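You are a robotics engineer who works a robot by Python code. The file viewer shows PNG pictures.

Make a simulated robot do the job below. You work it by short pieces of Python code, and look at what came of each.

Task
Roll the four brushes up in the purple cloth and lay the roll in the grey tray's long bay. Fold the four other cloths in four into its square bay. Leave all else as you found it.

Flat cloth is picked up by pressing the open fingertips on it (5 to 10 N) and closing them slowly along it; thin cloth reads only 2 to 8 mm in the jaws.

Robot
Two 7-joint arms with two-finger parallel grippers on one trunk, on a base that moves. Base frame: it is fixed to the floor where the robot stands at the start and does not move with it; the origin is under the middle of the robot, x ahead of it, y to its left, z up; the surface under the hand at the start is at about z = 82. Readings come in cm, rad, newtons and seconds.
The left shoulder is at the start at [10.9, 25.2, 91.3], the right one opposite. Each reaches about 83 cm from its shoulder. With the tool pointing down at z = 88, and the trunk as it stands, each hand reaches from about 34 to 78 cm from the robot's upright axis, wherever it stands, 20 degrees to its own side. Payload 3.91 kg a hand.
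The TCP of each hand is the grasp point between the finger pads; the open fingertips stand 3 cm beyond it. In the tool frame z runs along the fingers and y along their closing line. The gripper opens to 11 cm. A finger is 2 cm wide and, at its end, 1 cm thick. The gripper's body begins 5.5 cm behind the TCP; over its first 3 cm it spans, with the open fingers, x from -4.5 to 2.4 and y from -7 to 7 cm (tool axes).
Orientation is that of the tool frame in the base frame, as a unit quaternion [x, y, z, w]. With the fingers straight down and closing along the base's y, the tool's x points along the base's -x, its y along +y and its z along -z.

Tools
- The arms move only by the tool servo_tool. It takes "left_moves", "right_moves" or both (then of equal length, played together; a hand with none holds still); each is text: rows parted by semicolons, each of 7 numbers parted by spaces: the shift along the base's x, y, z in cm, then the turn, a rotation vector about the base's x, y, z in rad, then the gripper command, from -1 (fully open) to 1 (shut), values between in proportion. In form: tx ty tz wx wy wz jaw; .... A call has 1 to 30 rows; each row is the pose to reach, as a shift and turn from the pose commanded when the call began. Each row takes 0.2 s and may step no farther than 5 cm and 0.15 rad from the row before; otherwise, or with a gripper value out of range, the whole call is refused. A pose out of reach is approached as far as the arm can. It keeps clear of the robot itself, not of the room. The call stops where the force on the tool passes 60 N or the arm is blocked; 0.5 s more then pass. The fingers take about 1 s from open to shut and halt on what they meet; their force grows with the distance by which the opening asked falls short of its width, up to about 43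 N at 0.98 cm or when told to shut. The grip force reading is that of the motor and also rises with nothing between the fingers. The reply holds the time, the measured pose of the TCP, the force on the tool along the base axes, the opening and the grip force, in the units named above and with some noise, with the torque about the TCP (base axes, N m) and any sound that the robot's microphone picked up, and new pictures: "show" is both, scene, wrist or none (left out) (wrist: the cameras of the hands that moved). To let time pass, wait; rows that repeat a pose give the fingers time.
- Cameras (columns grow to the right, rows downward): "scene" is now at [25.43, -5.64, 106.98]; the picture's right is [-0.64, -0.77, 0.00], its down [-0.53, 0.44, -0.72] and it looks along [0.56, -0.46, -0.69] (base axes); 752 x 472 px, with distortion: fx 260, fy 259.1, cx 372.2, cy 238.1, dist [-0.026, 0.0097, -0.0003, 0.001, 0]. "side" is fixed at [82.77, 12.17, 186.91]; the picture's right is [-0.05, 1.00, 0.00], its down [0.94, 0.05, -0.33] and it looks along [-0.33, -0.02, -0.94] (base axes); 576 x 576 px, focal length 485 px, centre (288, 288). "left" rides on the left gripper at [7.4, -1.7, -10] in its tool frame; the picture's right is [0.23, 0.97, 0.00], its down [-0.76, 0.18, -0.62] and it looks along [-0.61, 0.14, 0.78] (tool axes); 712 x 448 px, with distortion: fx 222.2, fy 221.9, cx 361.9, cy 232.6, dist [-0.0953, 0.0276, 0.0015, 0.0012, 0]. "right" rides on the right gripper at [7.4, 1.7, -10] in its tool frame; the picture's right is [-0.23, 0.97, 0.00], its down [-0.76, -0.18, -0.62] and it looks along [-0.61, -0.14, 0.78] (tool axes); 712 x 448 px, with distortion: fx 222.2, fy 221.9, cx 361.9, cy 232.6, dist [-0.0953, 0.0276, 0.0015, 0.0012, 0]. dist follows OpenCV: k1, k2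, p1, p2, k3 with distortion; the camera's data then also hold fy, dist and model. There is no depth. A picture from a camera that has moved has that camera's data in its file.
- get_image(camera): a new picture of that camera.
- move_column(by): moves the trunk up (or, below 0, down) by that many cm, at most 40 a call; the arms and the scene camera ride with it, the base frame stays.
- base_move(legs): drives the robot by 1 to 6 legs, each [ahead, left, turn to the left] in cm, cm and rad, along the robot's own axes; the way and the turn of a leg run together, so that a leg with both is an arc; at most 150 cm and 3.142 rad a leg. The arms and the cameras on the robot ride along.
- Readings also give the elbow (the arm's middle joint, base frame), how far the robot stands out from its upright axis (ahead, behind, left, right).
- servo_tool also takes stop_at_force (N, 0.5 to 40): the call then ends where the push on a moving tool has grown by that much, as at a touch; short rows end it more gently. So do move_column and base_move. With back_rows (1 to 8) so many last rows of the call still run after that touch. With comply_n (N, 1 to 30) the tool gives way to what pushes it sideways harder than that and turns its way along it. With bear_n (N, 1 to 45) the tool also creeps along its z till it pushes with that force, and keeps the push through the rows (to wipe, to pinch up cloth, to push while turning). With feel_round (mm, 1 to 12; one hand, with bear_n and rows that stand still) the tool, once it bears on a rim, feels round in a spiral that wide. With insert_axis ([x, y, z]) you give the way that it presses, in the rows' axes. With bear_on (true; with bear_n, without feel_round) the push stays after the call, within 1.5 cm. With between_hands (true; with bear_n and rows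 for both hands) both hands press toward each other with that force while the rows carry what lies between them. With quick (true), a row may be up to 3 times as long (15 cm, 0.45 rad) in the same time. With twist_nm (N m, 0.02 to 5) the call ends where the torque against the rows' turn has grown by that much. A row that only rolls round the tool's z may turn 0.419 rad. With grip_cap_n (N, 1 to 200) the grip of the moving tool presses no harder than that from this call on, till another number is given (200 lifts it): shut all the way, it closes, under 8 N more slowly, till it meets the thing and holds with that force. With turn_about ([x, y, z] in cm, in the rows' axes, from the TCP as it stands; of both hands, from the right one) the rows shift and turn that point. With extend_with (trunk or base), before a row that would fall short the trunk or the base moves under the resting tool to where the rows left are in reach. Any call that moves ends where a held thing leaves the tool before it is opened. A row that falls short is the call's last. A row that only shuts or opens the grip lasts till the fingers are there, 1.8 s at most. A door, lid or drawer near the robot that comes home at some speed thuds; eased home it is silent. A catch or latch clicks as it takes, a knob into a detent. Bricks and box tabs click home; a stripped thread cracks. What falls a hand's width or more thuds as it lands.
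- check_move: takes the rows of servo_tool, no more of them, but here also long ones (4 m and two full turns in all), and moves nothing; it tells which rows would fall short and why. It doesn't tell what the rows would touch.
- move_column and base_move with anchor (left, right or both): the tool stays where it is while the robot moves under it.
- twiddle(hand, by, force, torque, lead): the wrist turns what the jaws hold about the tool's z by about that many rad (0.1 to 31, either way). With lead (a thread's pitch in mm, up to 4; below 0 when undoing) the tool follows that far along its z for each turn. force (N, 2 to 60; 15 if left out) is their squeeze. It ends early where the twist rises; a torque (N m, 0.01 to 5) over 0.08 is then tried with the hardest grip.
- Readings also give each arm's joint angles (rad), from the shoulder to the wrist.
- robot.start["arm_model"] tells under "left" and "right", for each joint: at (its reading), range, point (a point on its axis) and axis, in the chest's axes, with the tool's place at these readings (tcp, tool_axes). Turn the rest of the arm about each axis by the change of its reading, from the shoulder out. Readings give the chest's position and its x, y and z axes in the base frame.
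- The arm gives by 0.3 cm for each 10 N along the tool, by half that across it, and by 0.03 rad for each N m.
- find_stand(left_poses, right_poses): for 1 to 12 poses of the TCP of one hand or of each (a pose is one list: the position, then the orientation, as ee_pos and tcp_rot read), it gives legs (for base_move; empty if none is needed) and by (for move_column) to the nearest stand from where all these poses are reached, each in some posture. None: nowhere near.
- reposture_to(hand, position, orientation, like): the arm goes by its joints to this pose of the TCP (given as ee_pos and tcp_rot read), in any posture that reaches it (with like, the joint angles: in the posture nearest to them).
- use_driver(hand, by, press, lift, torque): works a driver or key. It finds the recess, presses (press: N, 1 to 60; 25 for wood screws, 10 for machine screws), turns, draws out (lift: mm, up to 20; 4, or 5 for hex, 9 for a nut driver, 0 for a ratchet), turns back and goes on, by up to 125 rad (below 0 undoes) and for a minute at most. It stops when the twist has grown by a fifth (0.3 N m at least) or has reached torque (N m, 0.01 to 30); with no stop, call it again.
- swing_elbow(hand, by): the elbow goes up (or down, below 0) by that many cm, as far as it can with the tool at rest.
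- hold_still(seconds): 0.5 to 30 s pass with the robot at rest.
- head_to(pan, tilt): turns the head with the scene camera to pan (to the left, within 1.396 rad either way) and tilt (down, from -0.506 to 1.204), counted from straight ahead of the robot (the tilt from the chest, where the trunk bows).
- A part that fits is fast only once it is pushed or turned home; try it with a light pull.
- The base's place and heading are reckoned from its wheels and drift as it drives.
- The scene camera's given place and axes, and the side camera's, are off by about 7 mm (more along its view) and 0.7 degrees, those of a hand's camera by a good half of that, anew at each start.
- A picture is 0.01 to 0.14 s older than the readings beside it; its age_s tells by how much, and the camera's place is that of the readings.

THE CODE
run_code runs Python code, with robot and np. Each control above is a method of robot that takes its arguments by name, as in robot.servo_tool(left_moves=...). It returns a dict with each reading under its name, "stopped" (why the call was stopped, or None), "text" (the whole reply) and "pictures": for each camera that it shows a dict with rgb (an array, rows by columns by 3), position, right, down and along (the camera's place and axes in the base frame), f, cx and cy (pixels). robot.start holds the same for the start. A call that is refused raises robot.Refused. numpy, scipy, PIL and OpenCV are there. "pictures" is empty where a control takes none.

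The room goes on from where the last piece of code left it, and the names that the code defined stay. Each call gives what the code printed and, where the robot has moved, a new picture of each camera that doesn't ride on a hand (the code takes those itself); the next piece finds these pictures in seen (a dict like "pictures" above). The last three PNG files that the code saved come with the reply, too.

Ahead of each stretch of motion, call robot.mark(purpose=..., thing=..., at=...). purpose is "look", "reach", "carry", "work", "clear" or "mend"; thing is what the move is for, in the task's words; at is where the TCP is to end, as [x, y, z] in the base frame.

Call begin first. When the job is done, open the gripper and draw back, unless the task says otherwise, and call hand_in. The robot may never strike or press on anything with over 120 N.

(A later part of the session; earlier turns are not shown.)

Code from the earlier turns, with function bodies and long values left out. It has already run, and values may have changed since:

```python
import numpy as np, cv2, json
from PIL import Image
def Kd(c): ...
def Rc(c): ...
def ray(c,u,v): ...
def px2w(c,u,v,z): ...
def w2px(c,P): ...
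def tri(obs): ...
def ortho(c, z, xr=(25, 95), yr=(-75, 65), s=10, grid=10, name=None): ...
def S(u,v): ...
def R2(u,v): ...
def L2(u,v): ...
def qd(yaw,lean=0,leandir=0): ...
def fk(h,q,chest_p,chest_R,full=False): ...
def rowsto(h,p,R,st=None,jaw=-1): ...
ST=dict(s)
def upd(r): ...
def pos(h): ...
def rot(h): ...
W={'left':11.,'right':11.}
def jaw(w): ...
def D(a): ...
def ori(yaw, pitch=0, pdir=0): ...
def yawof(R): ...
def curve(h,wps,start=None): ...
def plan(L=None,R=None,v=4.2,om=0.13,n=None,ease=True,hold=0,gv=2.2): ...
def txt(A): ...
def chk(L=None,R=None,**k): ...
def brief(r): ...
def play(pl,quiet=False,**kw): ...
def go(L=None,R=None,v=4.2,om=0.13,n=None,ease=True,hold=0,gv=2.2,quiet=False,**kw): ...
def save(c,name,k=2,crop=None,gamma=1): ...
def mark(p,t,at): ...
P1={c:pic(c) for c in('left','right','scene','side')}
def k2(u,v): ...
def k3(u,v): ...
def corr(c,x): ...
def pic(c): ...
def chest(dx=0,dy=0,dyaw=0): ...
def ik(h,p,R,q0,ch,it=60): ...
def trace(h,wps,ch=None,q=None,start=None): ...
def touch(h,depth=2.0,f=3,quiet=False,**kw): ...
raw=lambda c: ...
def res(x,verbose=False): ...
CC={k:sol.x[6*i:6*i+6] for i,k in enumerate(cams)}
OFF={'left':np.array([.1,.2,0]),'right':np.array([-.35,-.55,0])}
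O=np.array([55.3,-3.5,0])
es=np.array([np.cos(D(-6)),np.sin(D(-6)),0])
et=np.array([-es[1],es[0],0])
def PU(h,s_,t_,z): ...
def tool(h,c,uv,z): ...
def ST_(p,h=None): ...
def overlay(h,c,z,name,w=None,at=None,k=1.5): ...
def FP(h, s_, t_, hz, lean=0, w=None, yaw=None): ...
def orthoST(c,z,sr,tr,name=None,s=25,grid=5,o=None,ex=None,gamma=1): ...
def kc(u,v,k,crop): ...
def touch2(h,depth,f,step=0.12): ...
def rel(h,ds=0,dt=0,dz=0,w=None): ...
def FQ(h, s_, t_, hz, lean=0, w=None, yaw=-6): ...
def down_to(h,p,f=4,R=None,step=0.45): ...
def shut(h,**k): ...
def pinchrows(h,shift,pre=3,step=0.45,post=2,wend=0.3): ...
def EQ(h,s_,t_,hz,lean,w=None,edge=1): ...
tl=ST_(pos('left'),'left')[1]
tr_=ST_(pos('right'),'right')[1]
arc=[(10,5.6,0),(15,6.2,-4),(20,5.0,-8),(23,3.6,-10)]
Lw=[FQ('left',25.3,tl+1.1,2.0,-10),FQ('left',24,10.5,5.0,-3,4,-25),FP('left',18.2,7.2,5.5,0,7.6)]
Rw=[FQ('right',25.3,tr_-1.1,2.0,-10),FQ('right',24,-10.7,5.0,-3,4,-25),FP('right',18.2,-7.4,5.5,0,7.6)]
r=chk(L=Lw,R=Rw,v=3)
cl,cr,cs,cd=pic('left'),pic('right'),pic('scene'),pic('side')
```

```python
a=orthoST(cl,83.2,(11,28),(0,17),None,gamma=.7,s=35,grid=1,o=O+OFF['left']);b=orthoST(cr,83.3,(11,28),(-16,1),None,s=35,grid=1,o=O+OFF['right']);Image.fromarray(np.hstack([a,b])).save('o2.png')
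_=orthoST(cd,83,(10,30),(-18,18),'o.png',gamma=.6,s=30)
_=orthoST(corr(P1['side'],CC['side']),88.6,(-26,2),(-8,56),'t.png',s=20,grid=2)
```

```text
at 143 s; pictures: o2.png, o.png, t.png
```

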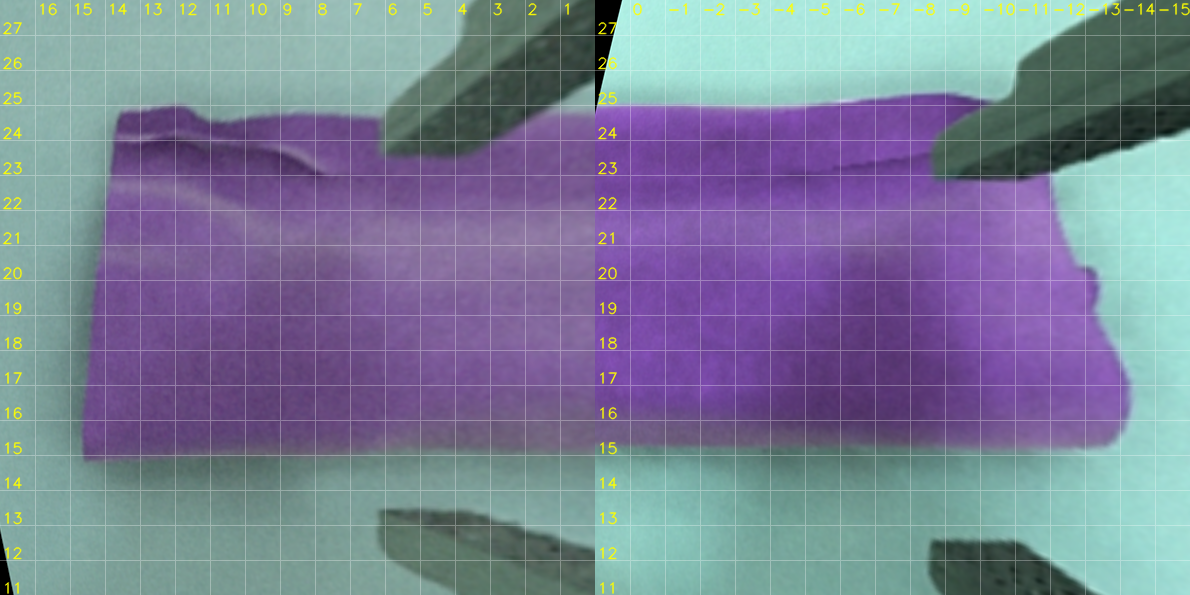

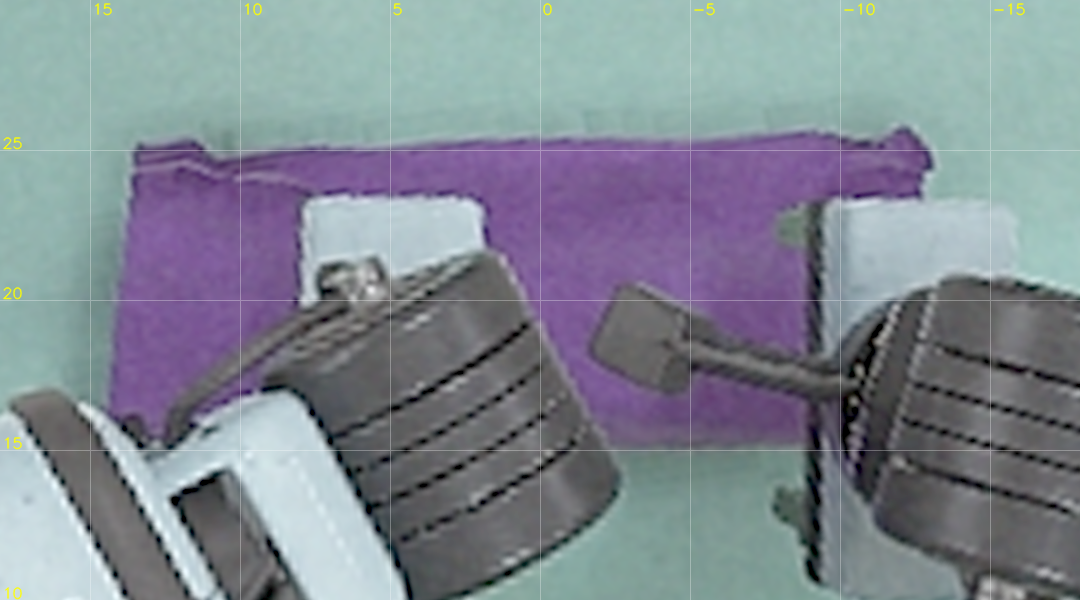

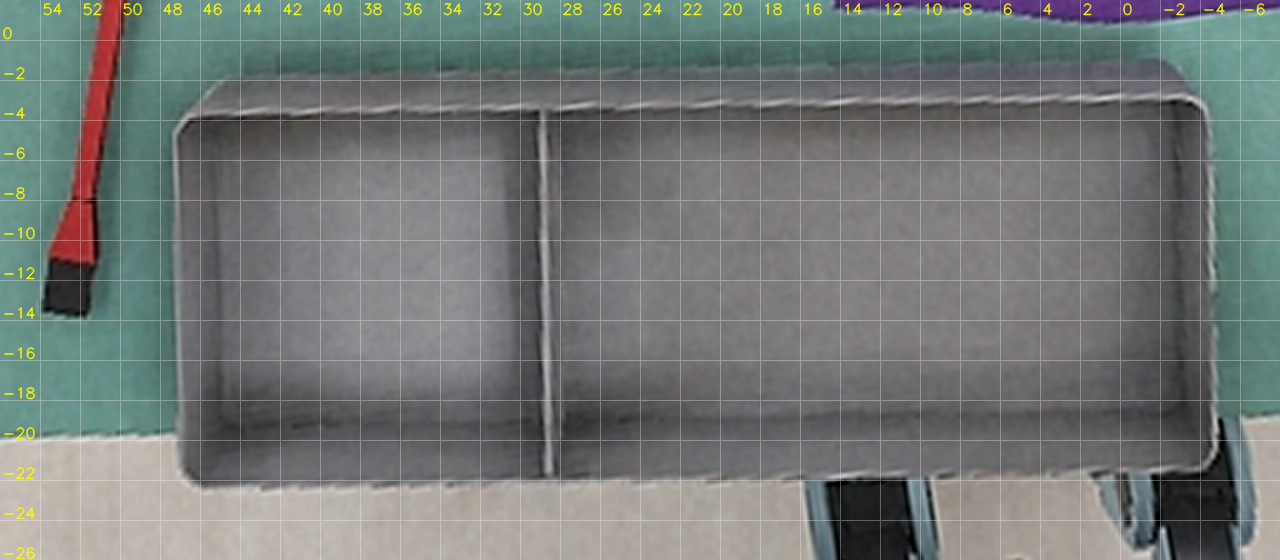

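```python
mark('reach','roll',FP('right',17.8,-7.4,.4)[0])
go(L=[FP('left',17.75,7.2,3,0,7.0),FP('left',17.7,7.2,.42,0,7.0)],R=[FP('right',17.9,-7.4,3,0,7.0),FP('right',17.85,-7.4,.42,0,7.0)],v=1.6,quiet=True)
rows=np.array([[0,0,0,0,0,0,w] for w in(6.4,5.8,5.2,4.6,0,0,0)],float)
r=play({'left':rows,'right':rows},grip_cap_n=12)
cl,cr=pic('left'),pic('right'); Image.fromarray(np.hstack([cl['rgb'][0:300,200:520],cr['rgb'][0:300,200:520]])).resize((1600,750),Image.LANCZOS).save('a.png')
if 3<min(ST['left_grip_width'],ST['right_grip_width']):
    mark('carry','roll',FP('right',14,-7.4,14.5)[0])
    pL,pR=pos('left').copy(),pos('right').copy()
    go(L=[(pL+[0,0,6],None,0),(pL+[0,0,14]-3*es,None,0)],R=[(pR+[0,0,6],None,0),(pR+[0,0,14]-3*es,None,0)],v=2.5)
    cs,cd=pic('scene'),pic('side'); save(cs,'s.png',4,(230,130,530,330));save(cd,'d.png',5,(110,320,330,480),gamma=.7)
```

```text
t=147.6 stopped=None
  L p=[73.76  1.97 85.1 ] yaw=-96.0 F=[ 0.9 -0.1  0.1] w=4.41 g=9.2 q=[ 2.08  0.36 -1.7   1.53  1.55 -1.43 -0.5 ] el=[ 59.  29. 108.]
  R p=[ 71.88 -13.27  85.32] yaw=-96.1 F=[-0.9  0.2  2.6] w=4.33 g=10.4 q=[ 2.23  0.38 -1.9   1.64 -1.46  1.28 -0.24] el=[ 59. -40. 113.]
  left_mean force: [0.31, 0.15, 0.25]
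  right_mean force: [-0.26, 0.19, 0.84]
  left joints allow a turn about the tool's z of: [2.443, -3.491]
  right joints allow a turn about the tool's z of: [3.316, -2.618]
t=149.7 stopped=None
  L p=[70.74  2.32 99.07] yaw=-95.8 F=[ 2.2 -0.5 -1.9] w=4.41 g=8.5 q=[ 2.29  0.41 -1.57  1.65  1.75 -1.64 -0.42] el=[ 58.  30. 115.]
  R p=[ 68.91 -13.    99.2 ] yaw=-96.1 F=[-0.2  0.8 -0.5] w=4.29 g=9.6 q=[ 2.46  0.43 -1.76  1.74 -1.25  1.48 -0.2 ] el=[ 57. -41. 120.]
  left joints allow a turn about the tool's z of: [2.443, -3.491]
  right joints allow a turn about the tool's z of: [3.491, -2.793]
at 150 s; pictures: scene, side, a.png, s.png, d.png
```

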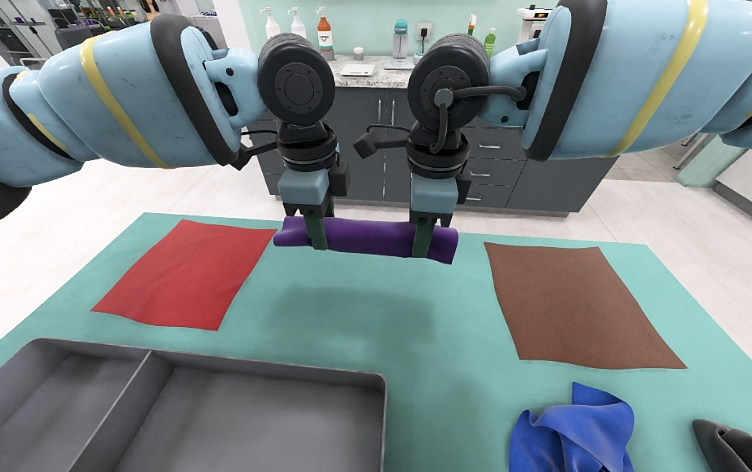

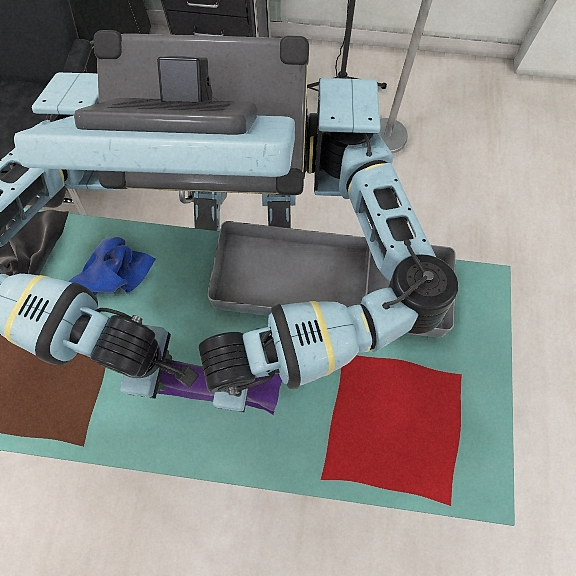

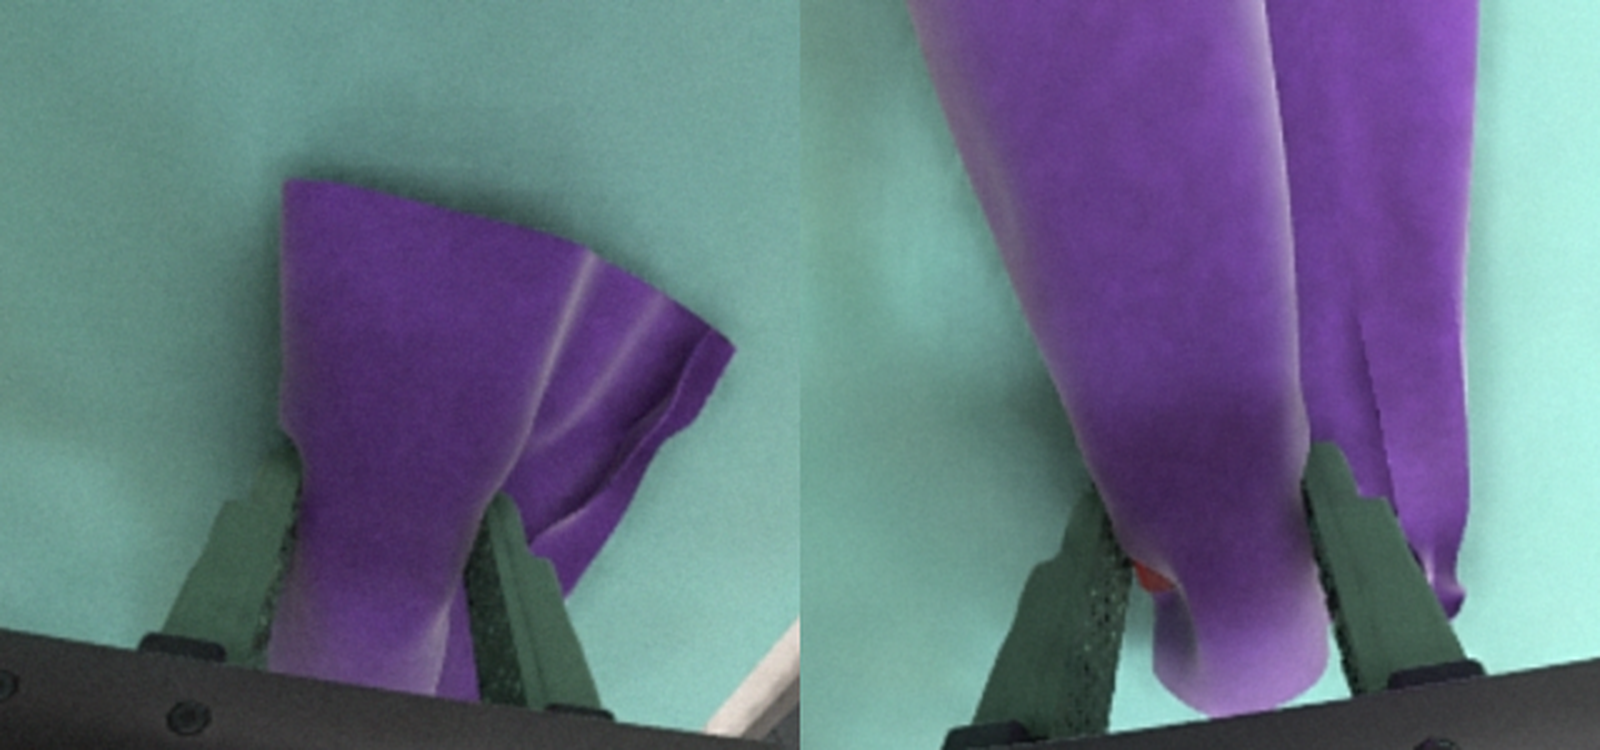

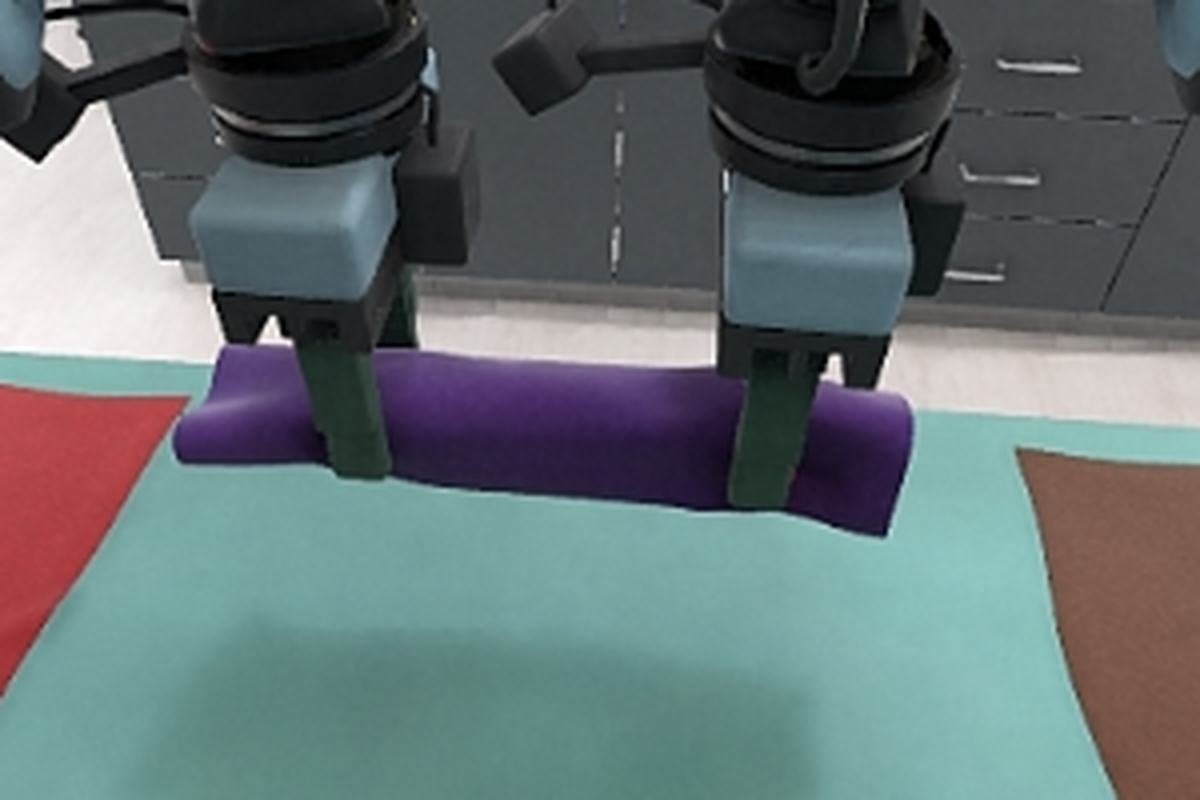

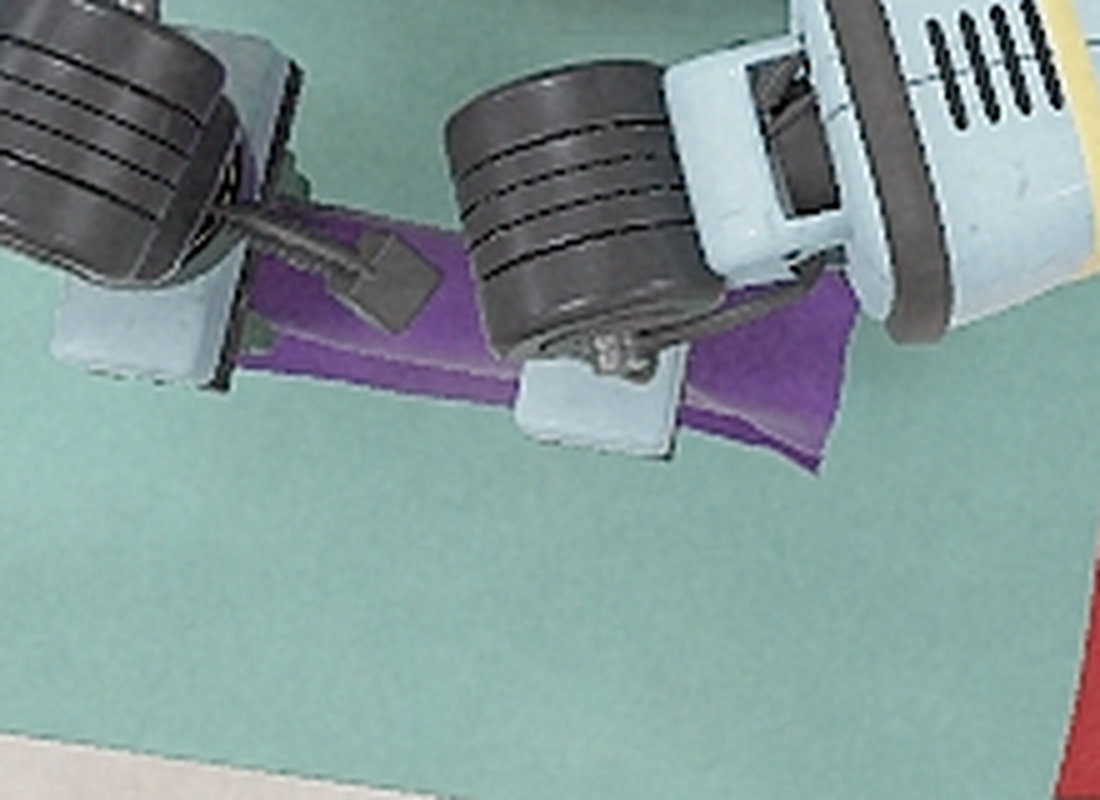

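```python
cl,cr=pic('left'),pic('right'); save(cr,'r.png',6,(290,130,460,310),gamma=.8); save(cl,'l.png',3,(220,0,520,300),gamma=.7); save(cs,'s.png',12,(395,210,475,275),gamma=.6)
```

```text
at 153 s; pictures: r.png, l.png, s.png
```

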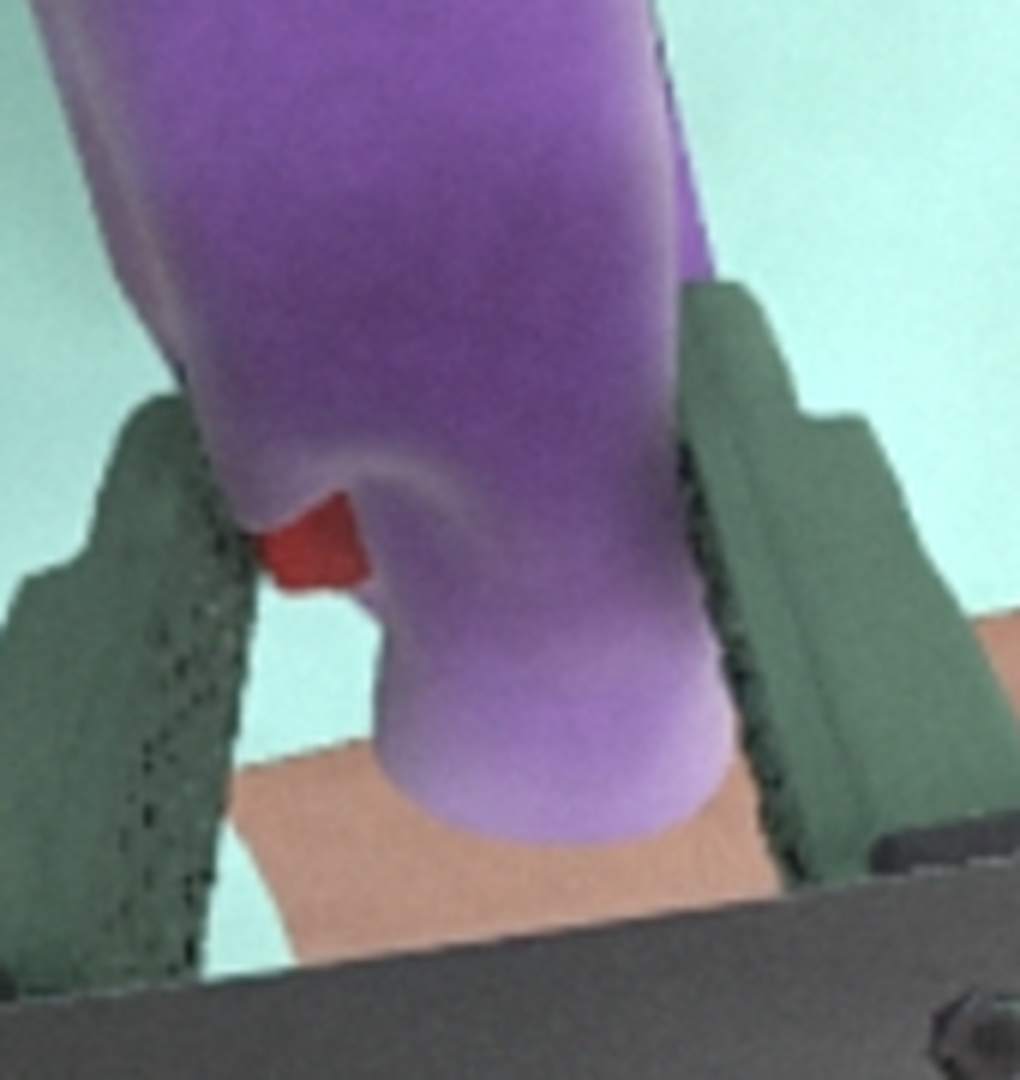

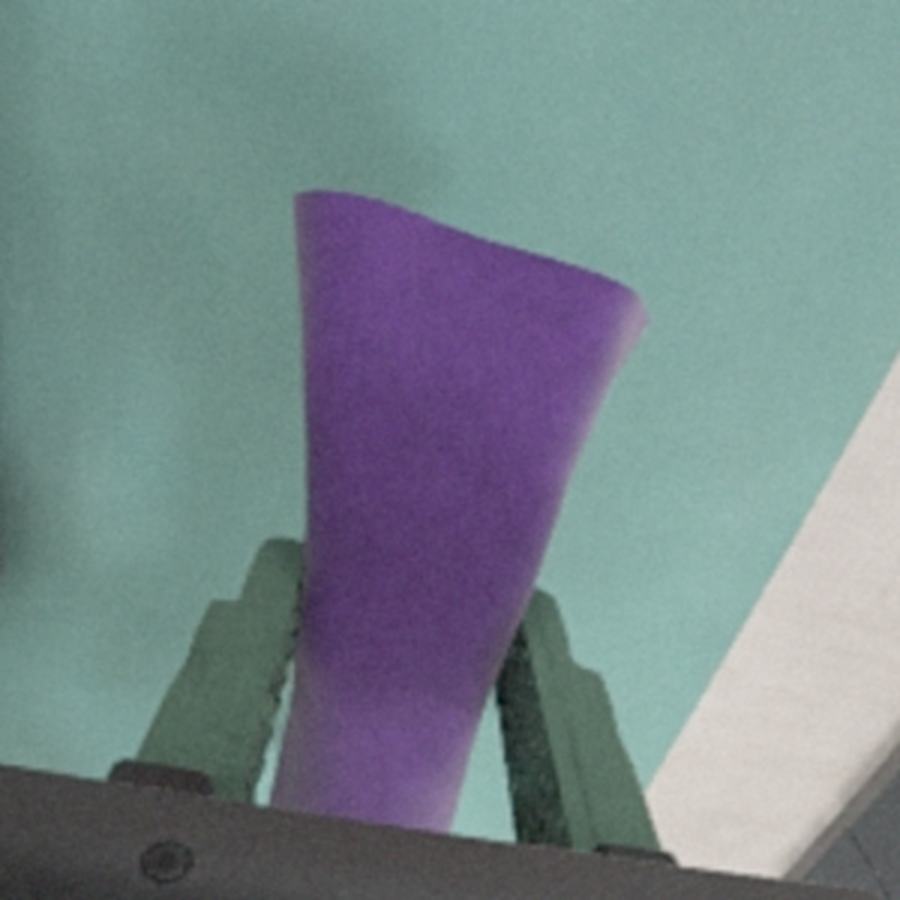

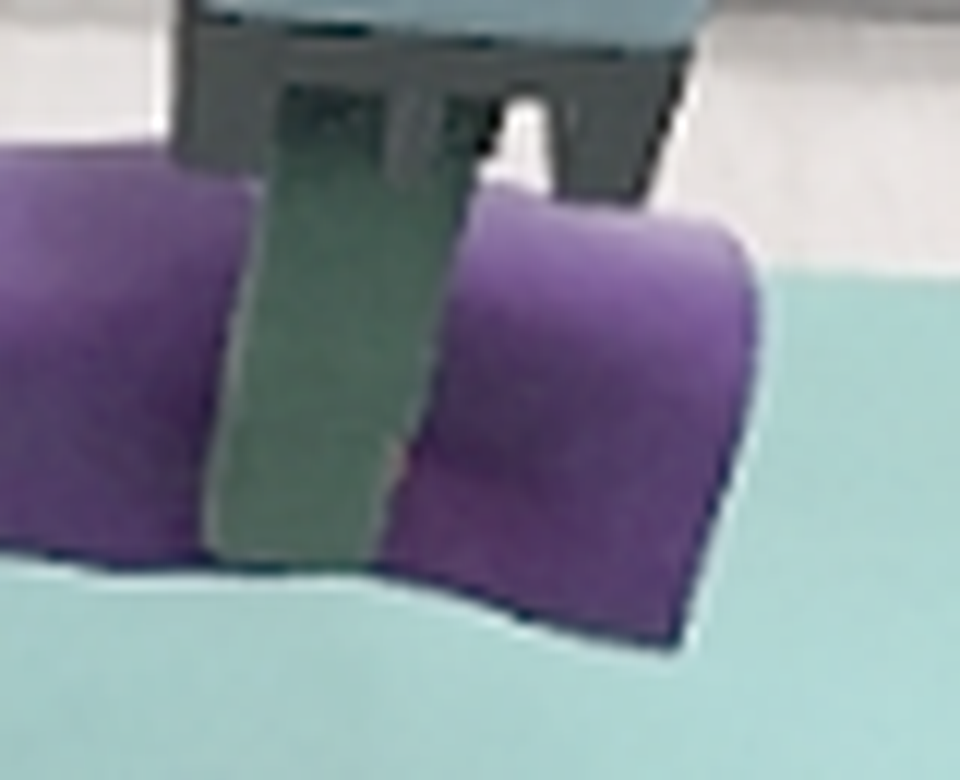

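```python
mark('carry','roll',pos('right')+[-13,20,0])
r=upd(robot.base_move(legs=[[-13,20,0]])); brief(r); print(ST['robot x, y, heading'])
cs=pic('scene')
print([ST_(px2w(cs,*w2px(cs,O+a*es+b*et+[0,0,88.6])[0],88.6)) for a,b in((-3.3,28.8),)])
_=orthoST(cs,88.6,(-26,6),(-8,56),'t.png',s=20,grid=2)
dLR=pos('left')-pos('right'); print(dLR,dLR@es,dLR@et)
def both(s_,t_,hz):
    c=O+s_*es+t_*et+[0,0,84.7+hz]; return (c+dLR/2,None,None),(c-dLR/2,None,None)
wp=[both(-5,12,14.5),both(-15.3,12,13.5),both(-15.5,12,8),both(-10,12,1)]
r=chk(L=[w[0] for w in wp],R=[w[1] for w in wp])
```

```text
t=162.3 stopped=None
  L p=[57.81 22.3  99.01] yaw=-96.5 F=[ 0.6  0.  -0.2] w=4.33 g=11.3 q=[ 2.29  0.41 -1.57  1.65  1.75 -1.64 -0.43] el=[ 45.  50. 115.]
  R p=[55.94  7.01 99.19] yaw=-96.2 F=[ 1.5  0.4 -0.4] w=4.29 g=9.3 q=[ 2.46  0.42 -1.77  1.73 -1.25  1.49 -0.2 ] el=[ 44. -21. 120.]
[6.81, 14.58, -0.003]
[array([-3.3, 28.8, 88.6])]
[ 1.87 15.29 -0.18] 0.26151574097625385 15.401708006491411
10 rows: every row is in reach
at 163 s; pictures: scene, side, t.png
```

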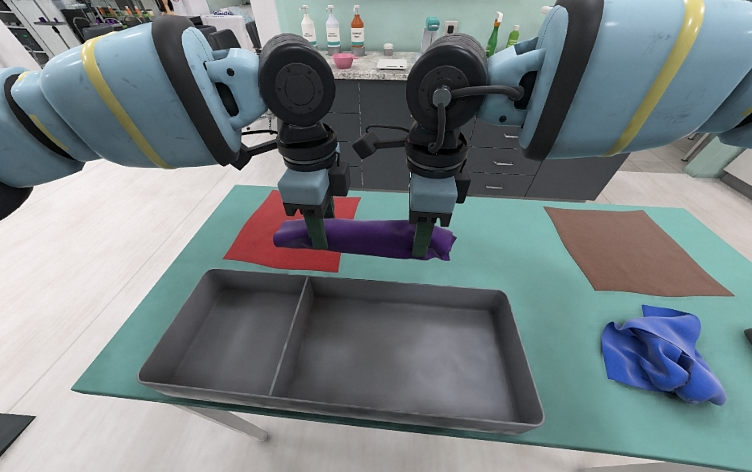

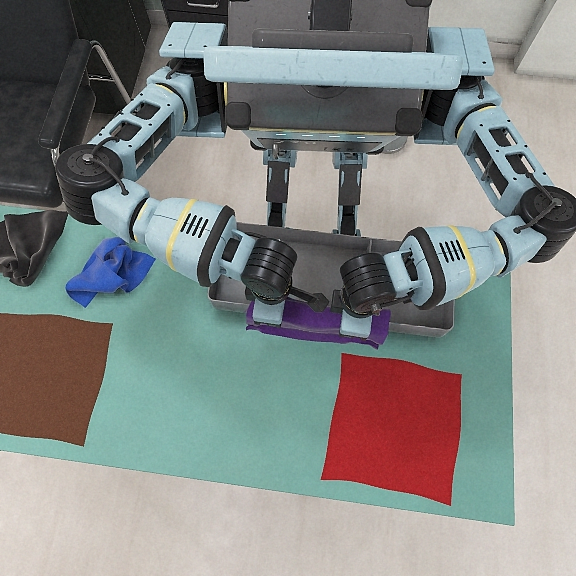

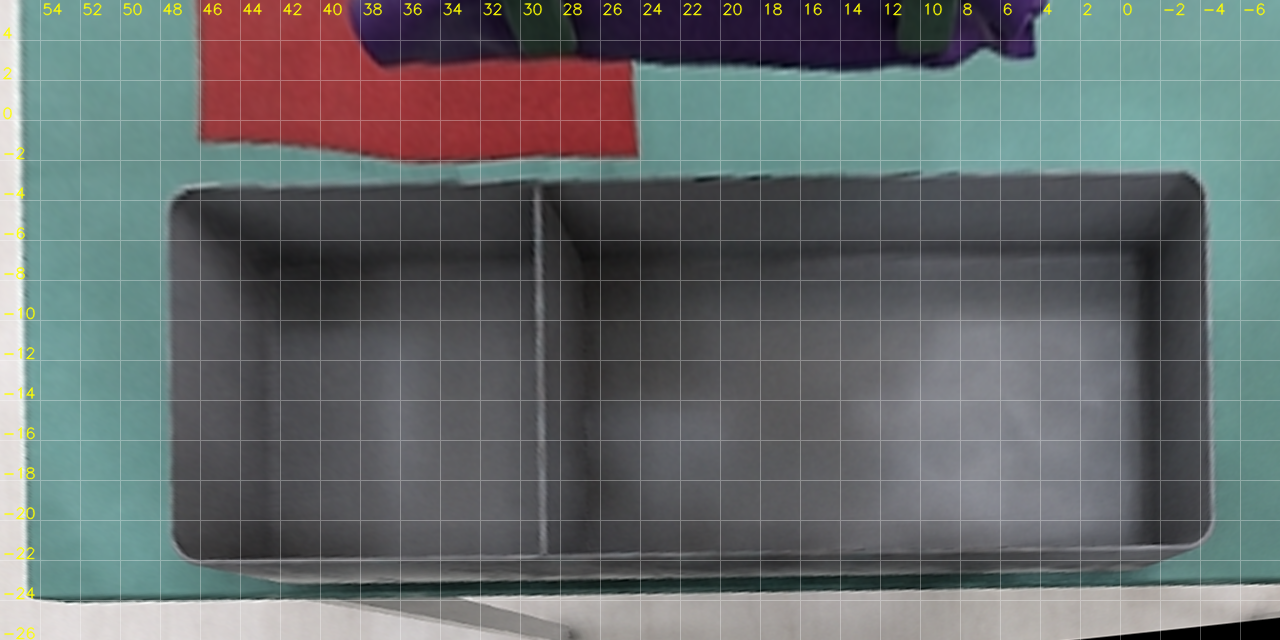

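```python
cl,cr,cd=pic('left'),pic('right'),pic('side'); Image.fromarray(np.hstack([cl['rgb'][0:300,200:520],cr['rgb'][0:300,200:520]])).resize((1600,750),Image.LANCZOS).save('a.png')
save(cs,'s.png',6,(260,190,480,290),gamma=.6);save(cd,'d.png',7,(230,280,410,360),gamma=.6)
```

```text
at 166 s; pictures: a.png, s.png, d.png
```

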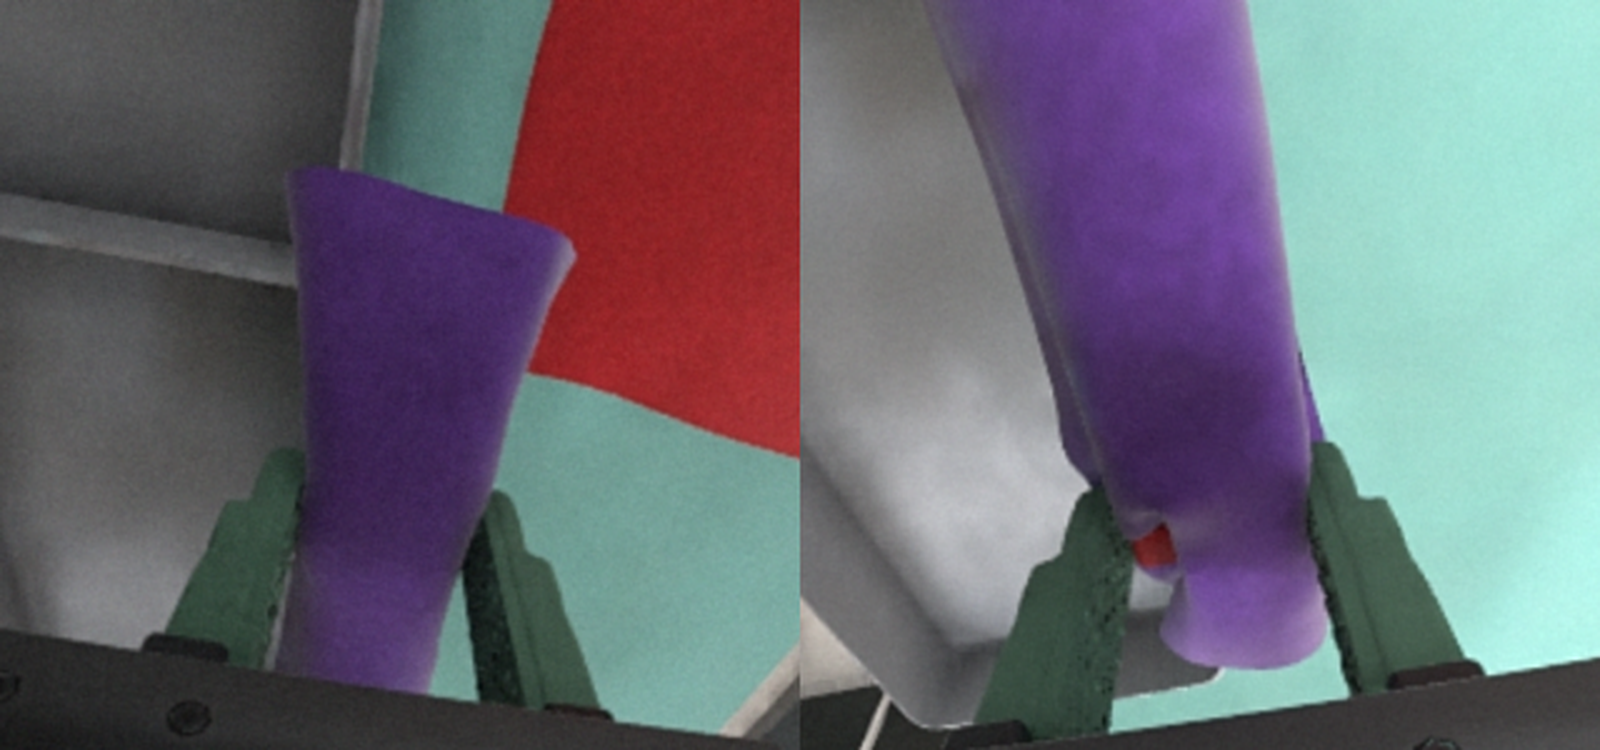

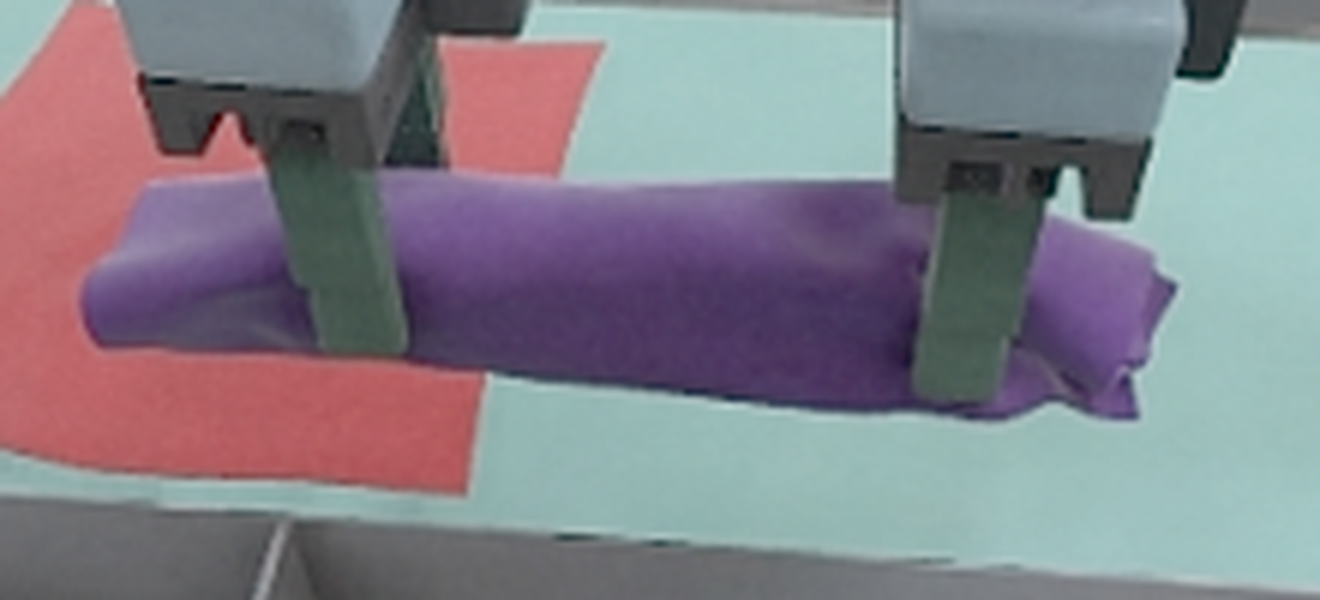

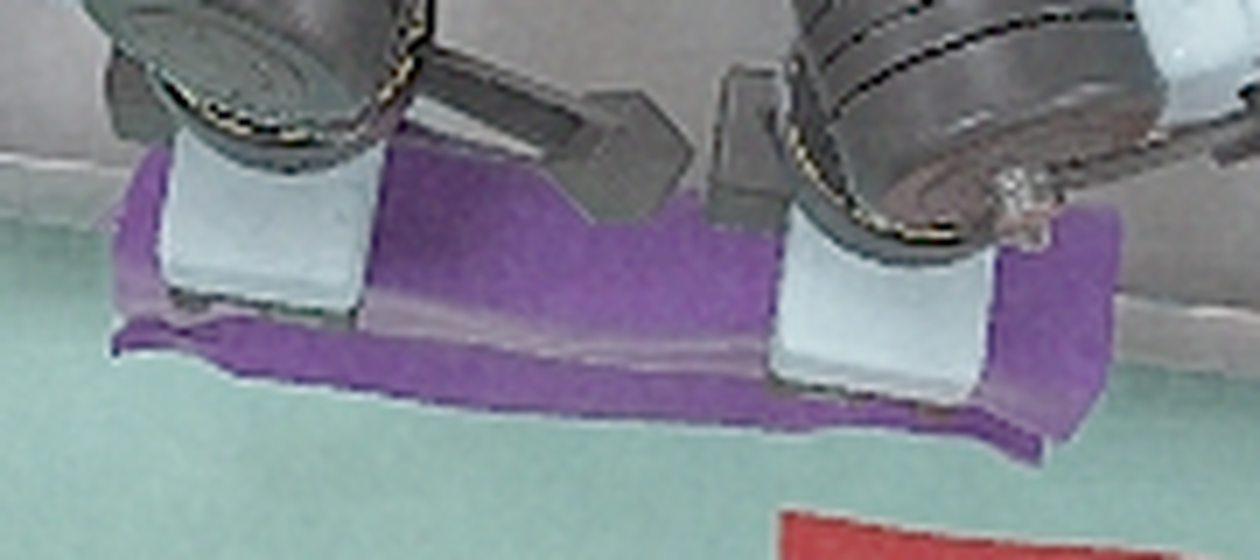

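```python
import inspect
print(pos('left'),pos('right'),W)
c=pic('scene'); save(c,'a.png')
c=pic('side'); save(c,'b.png')
```

```text
[57.81 22.3  99.01] [55.94  7.01 99.19] {'left': 0.0, 'right': 0.0}
at 170 s; pictures: a.png, b.png
```

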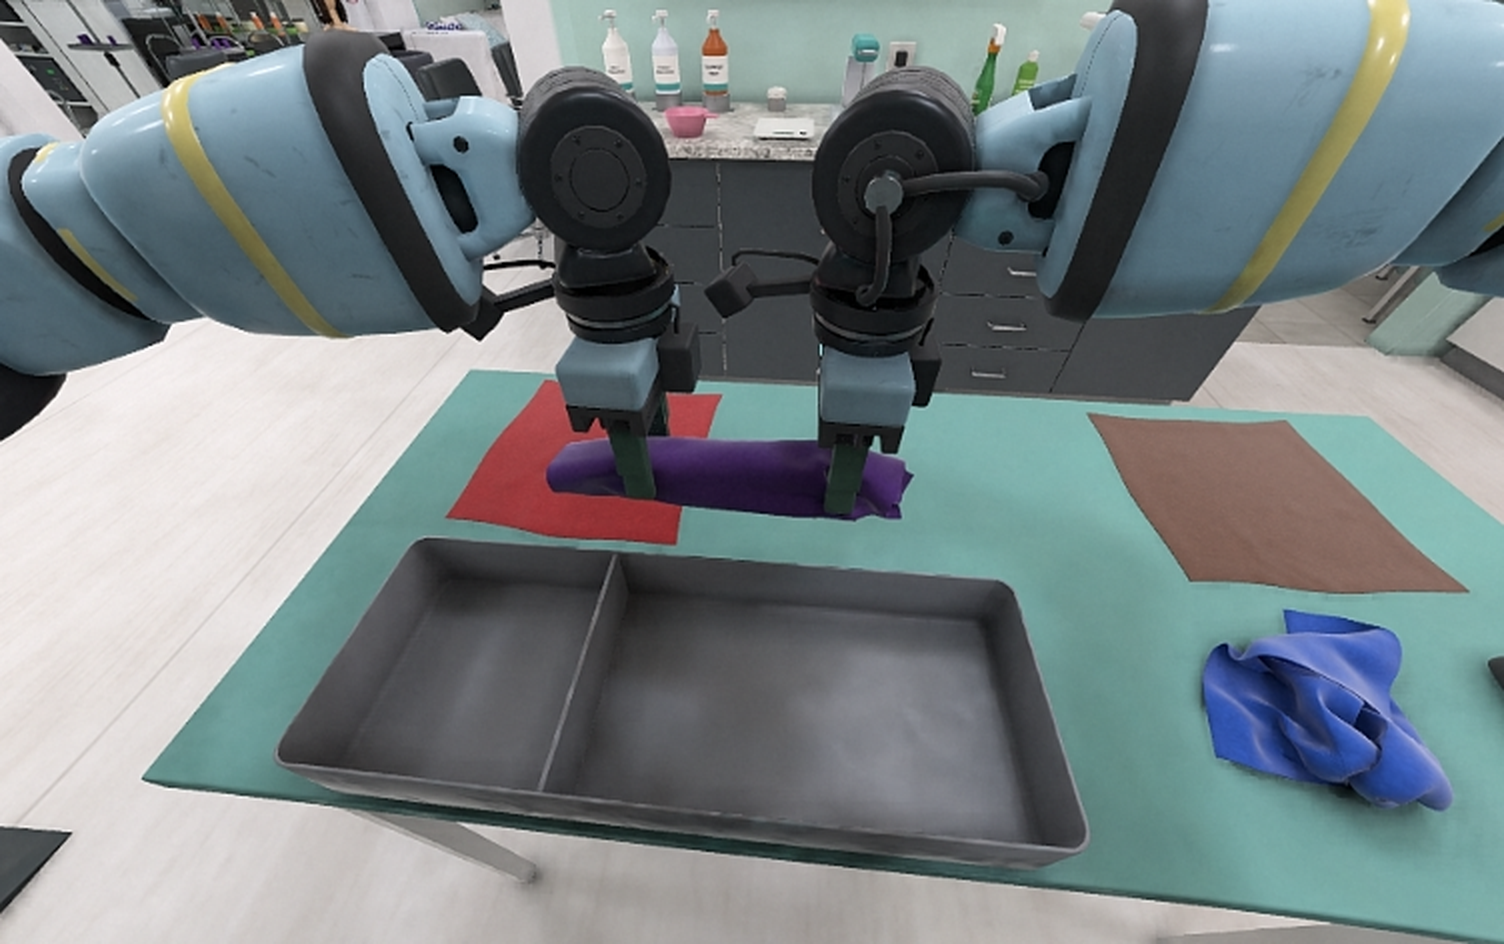

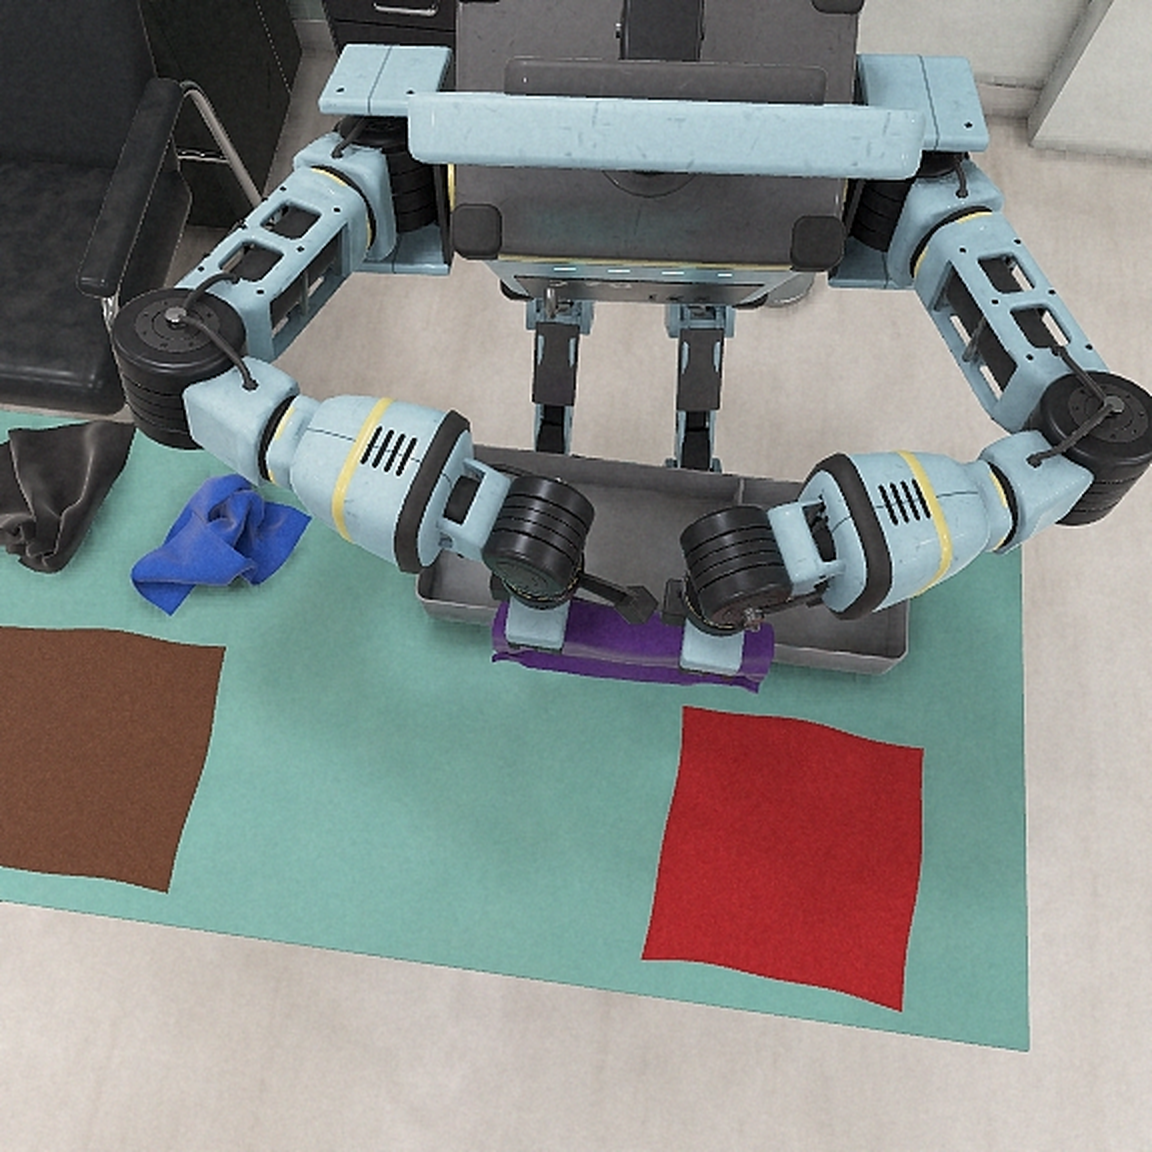

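```python
w=[both(-5,12,14.5), both(-15.0,12,13.0), both(-15.5,12,7.5), both(-13.5,12,4.2), both(-10.8,12,1.6)]
mark('carry','roll of brushes in the purple cloth',w[-1][0][0])
r=go(L=[a for a,b in w],R=[b for a,b in w],v=3.2,stop_at_force=None) if False else go(L=[a for a,b in w],R=[b for a,b in w],v=3.2)
save(pic('left'),'a.png'); save(pic('right'),'b.png')
```

```text
t=173.4 stopped=None
  L p=[46.64 17.26 86.25] yaw=-96.6 F=[-0.6 -0.9  0.3] w=4.33 g=12.1 q=[ 2.12  0.32 -1.73  1.99  1.53 -1.42 -0.02] el=[ 47.  48. 110.]
  R p=[44.77  1.98 86.48] yaw=-96.2 F=[-3.   0.7  0.4] w=4.29 g=9.4 q=[ 2.32  0.62 -1.95  2.24 -1.58  1.27  0.12] el=[ 42. -27. 115.]
  left joints allow a turn about the tool's z of: [2.967, -2.967]
  right joints allow a turn about the tool's z of: [2.793, -2.967]
at 174 s; pictures: scene, side, a.png, b.png
```

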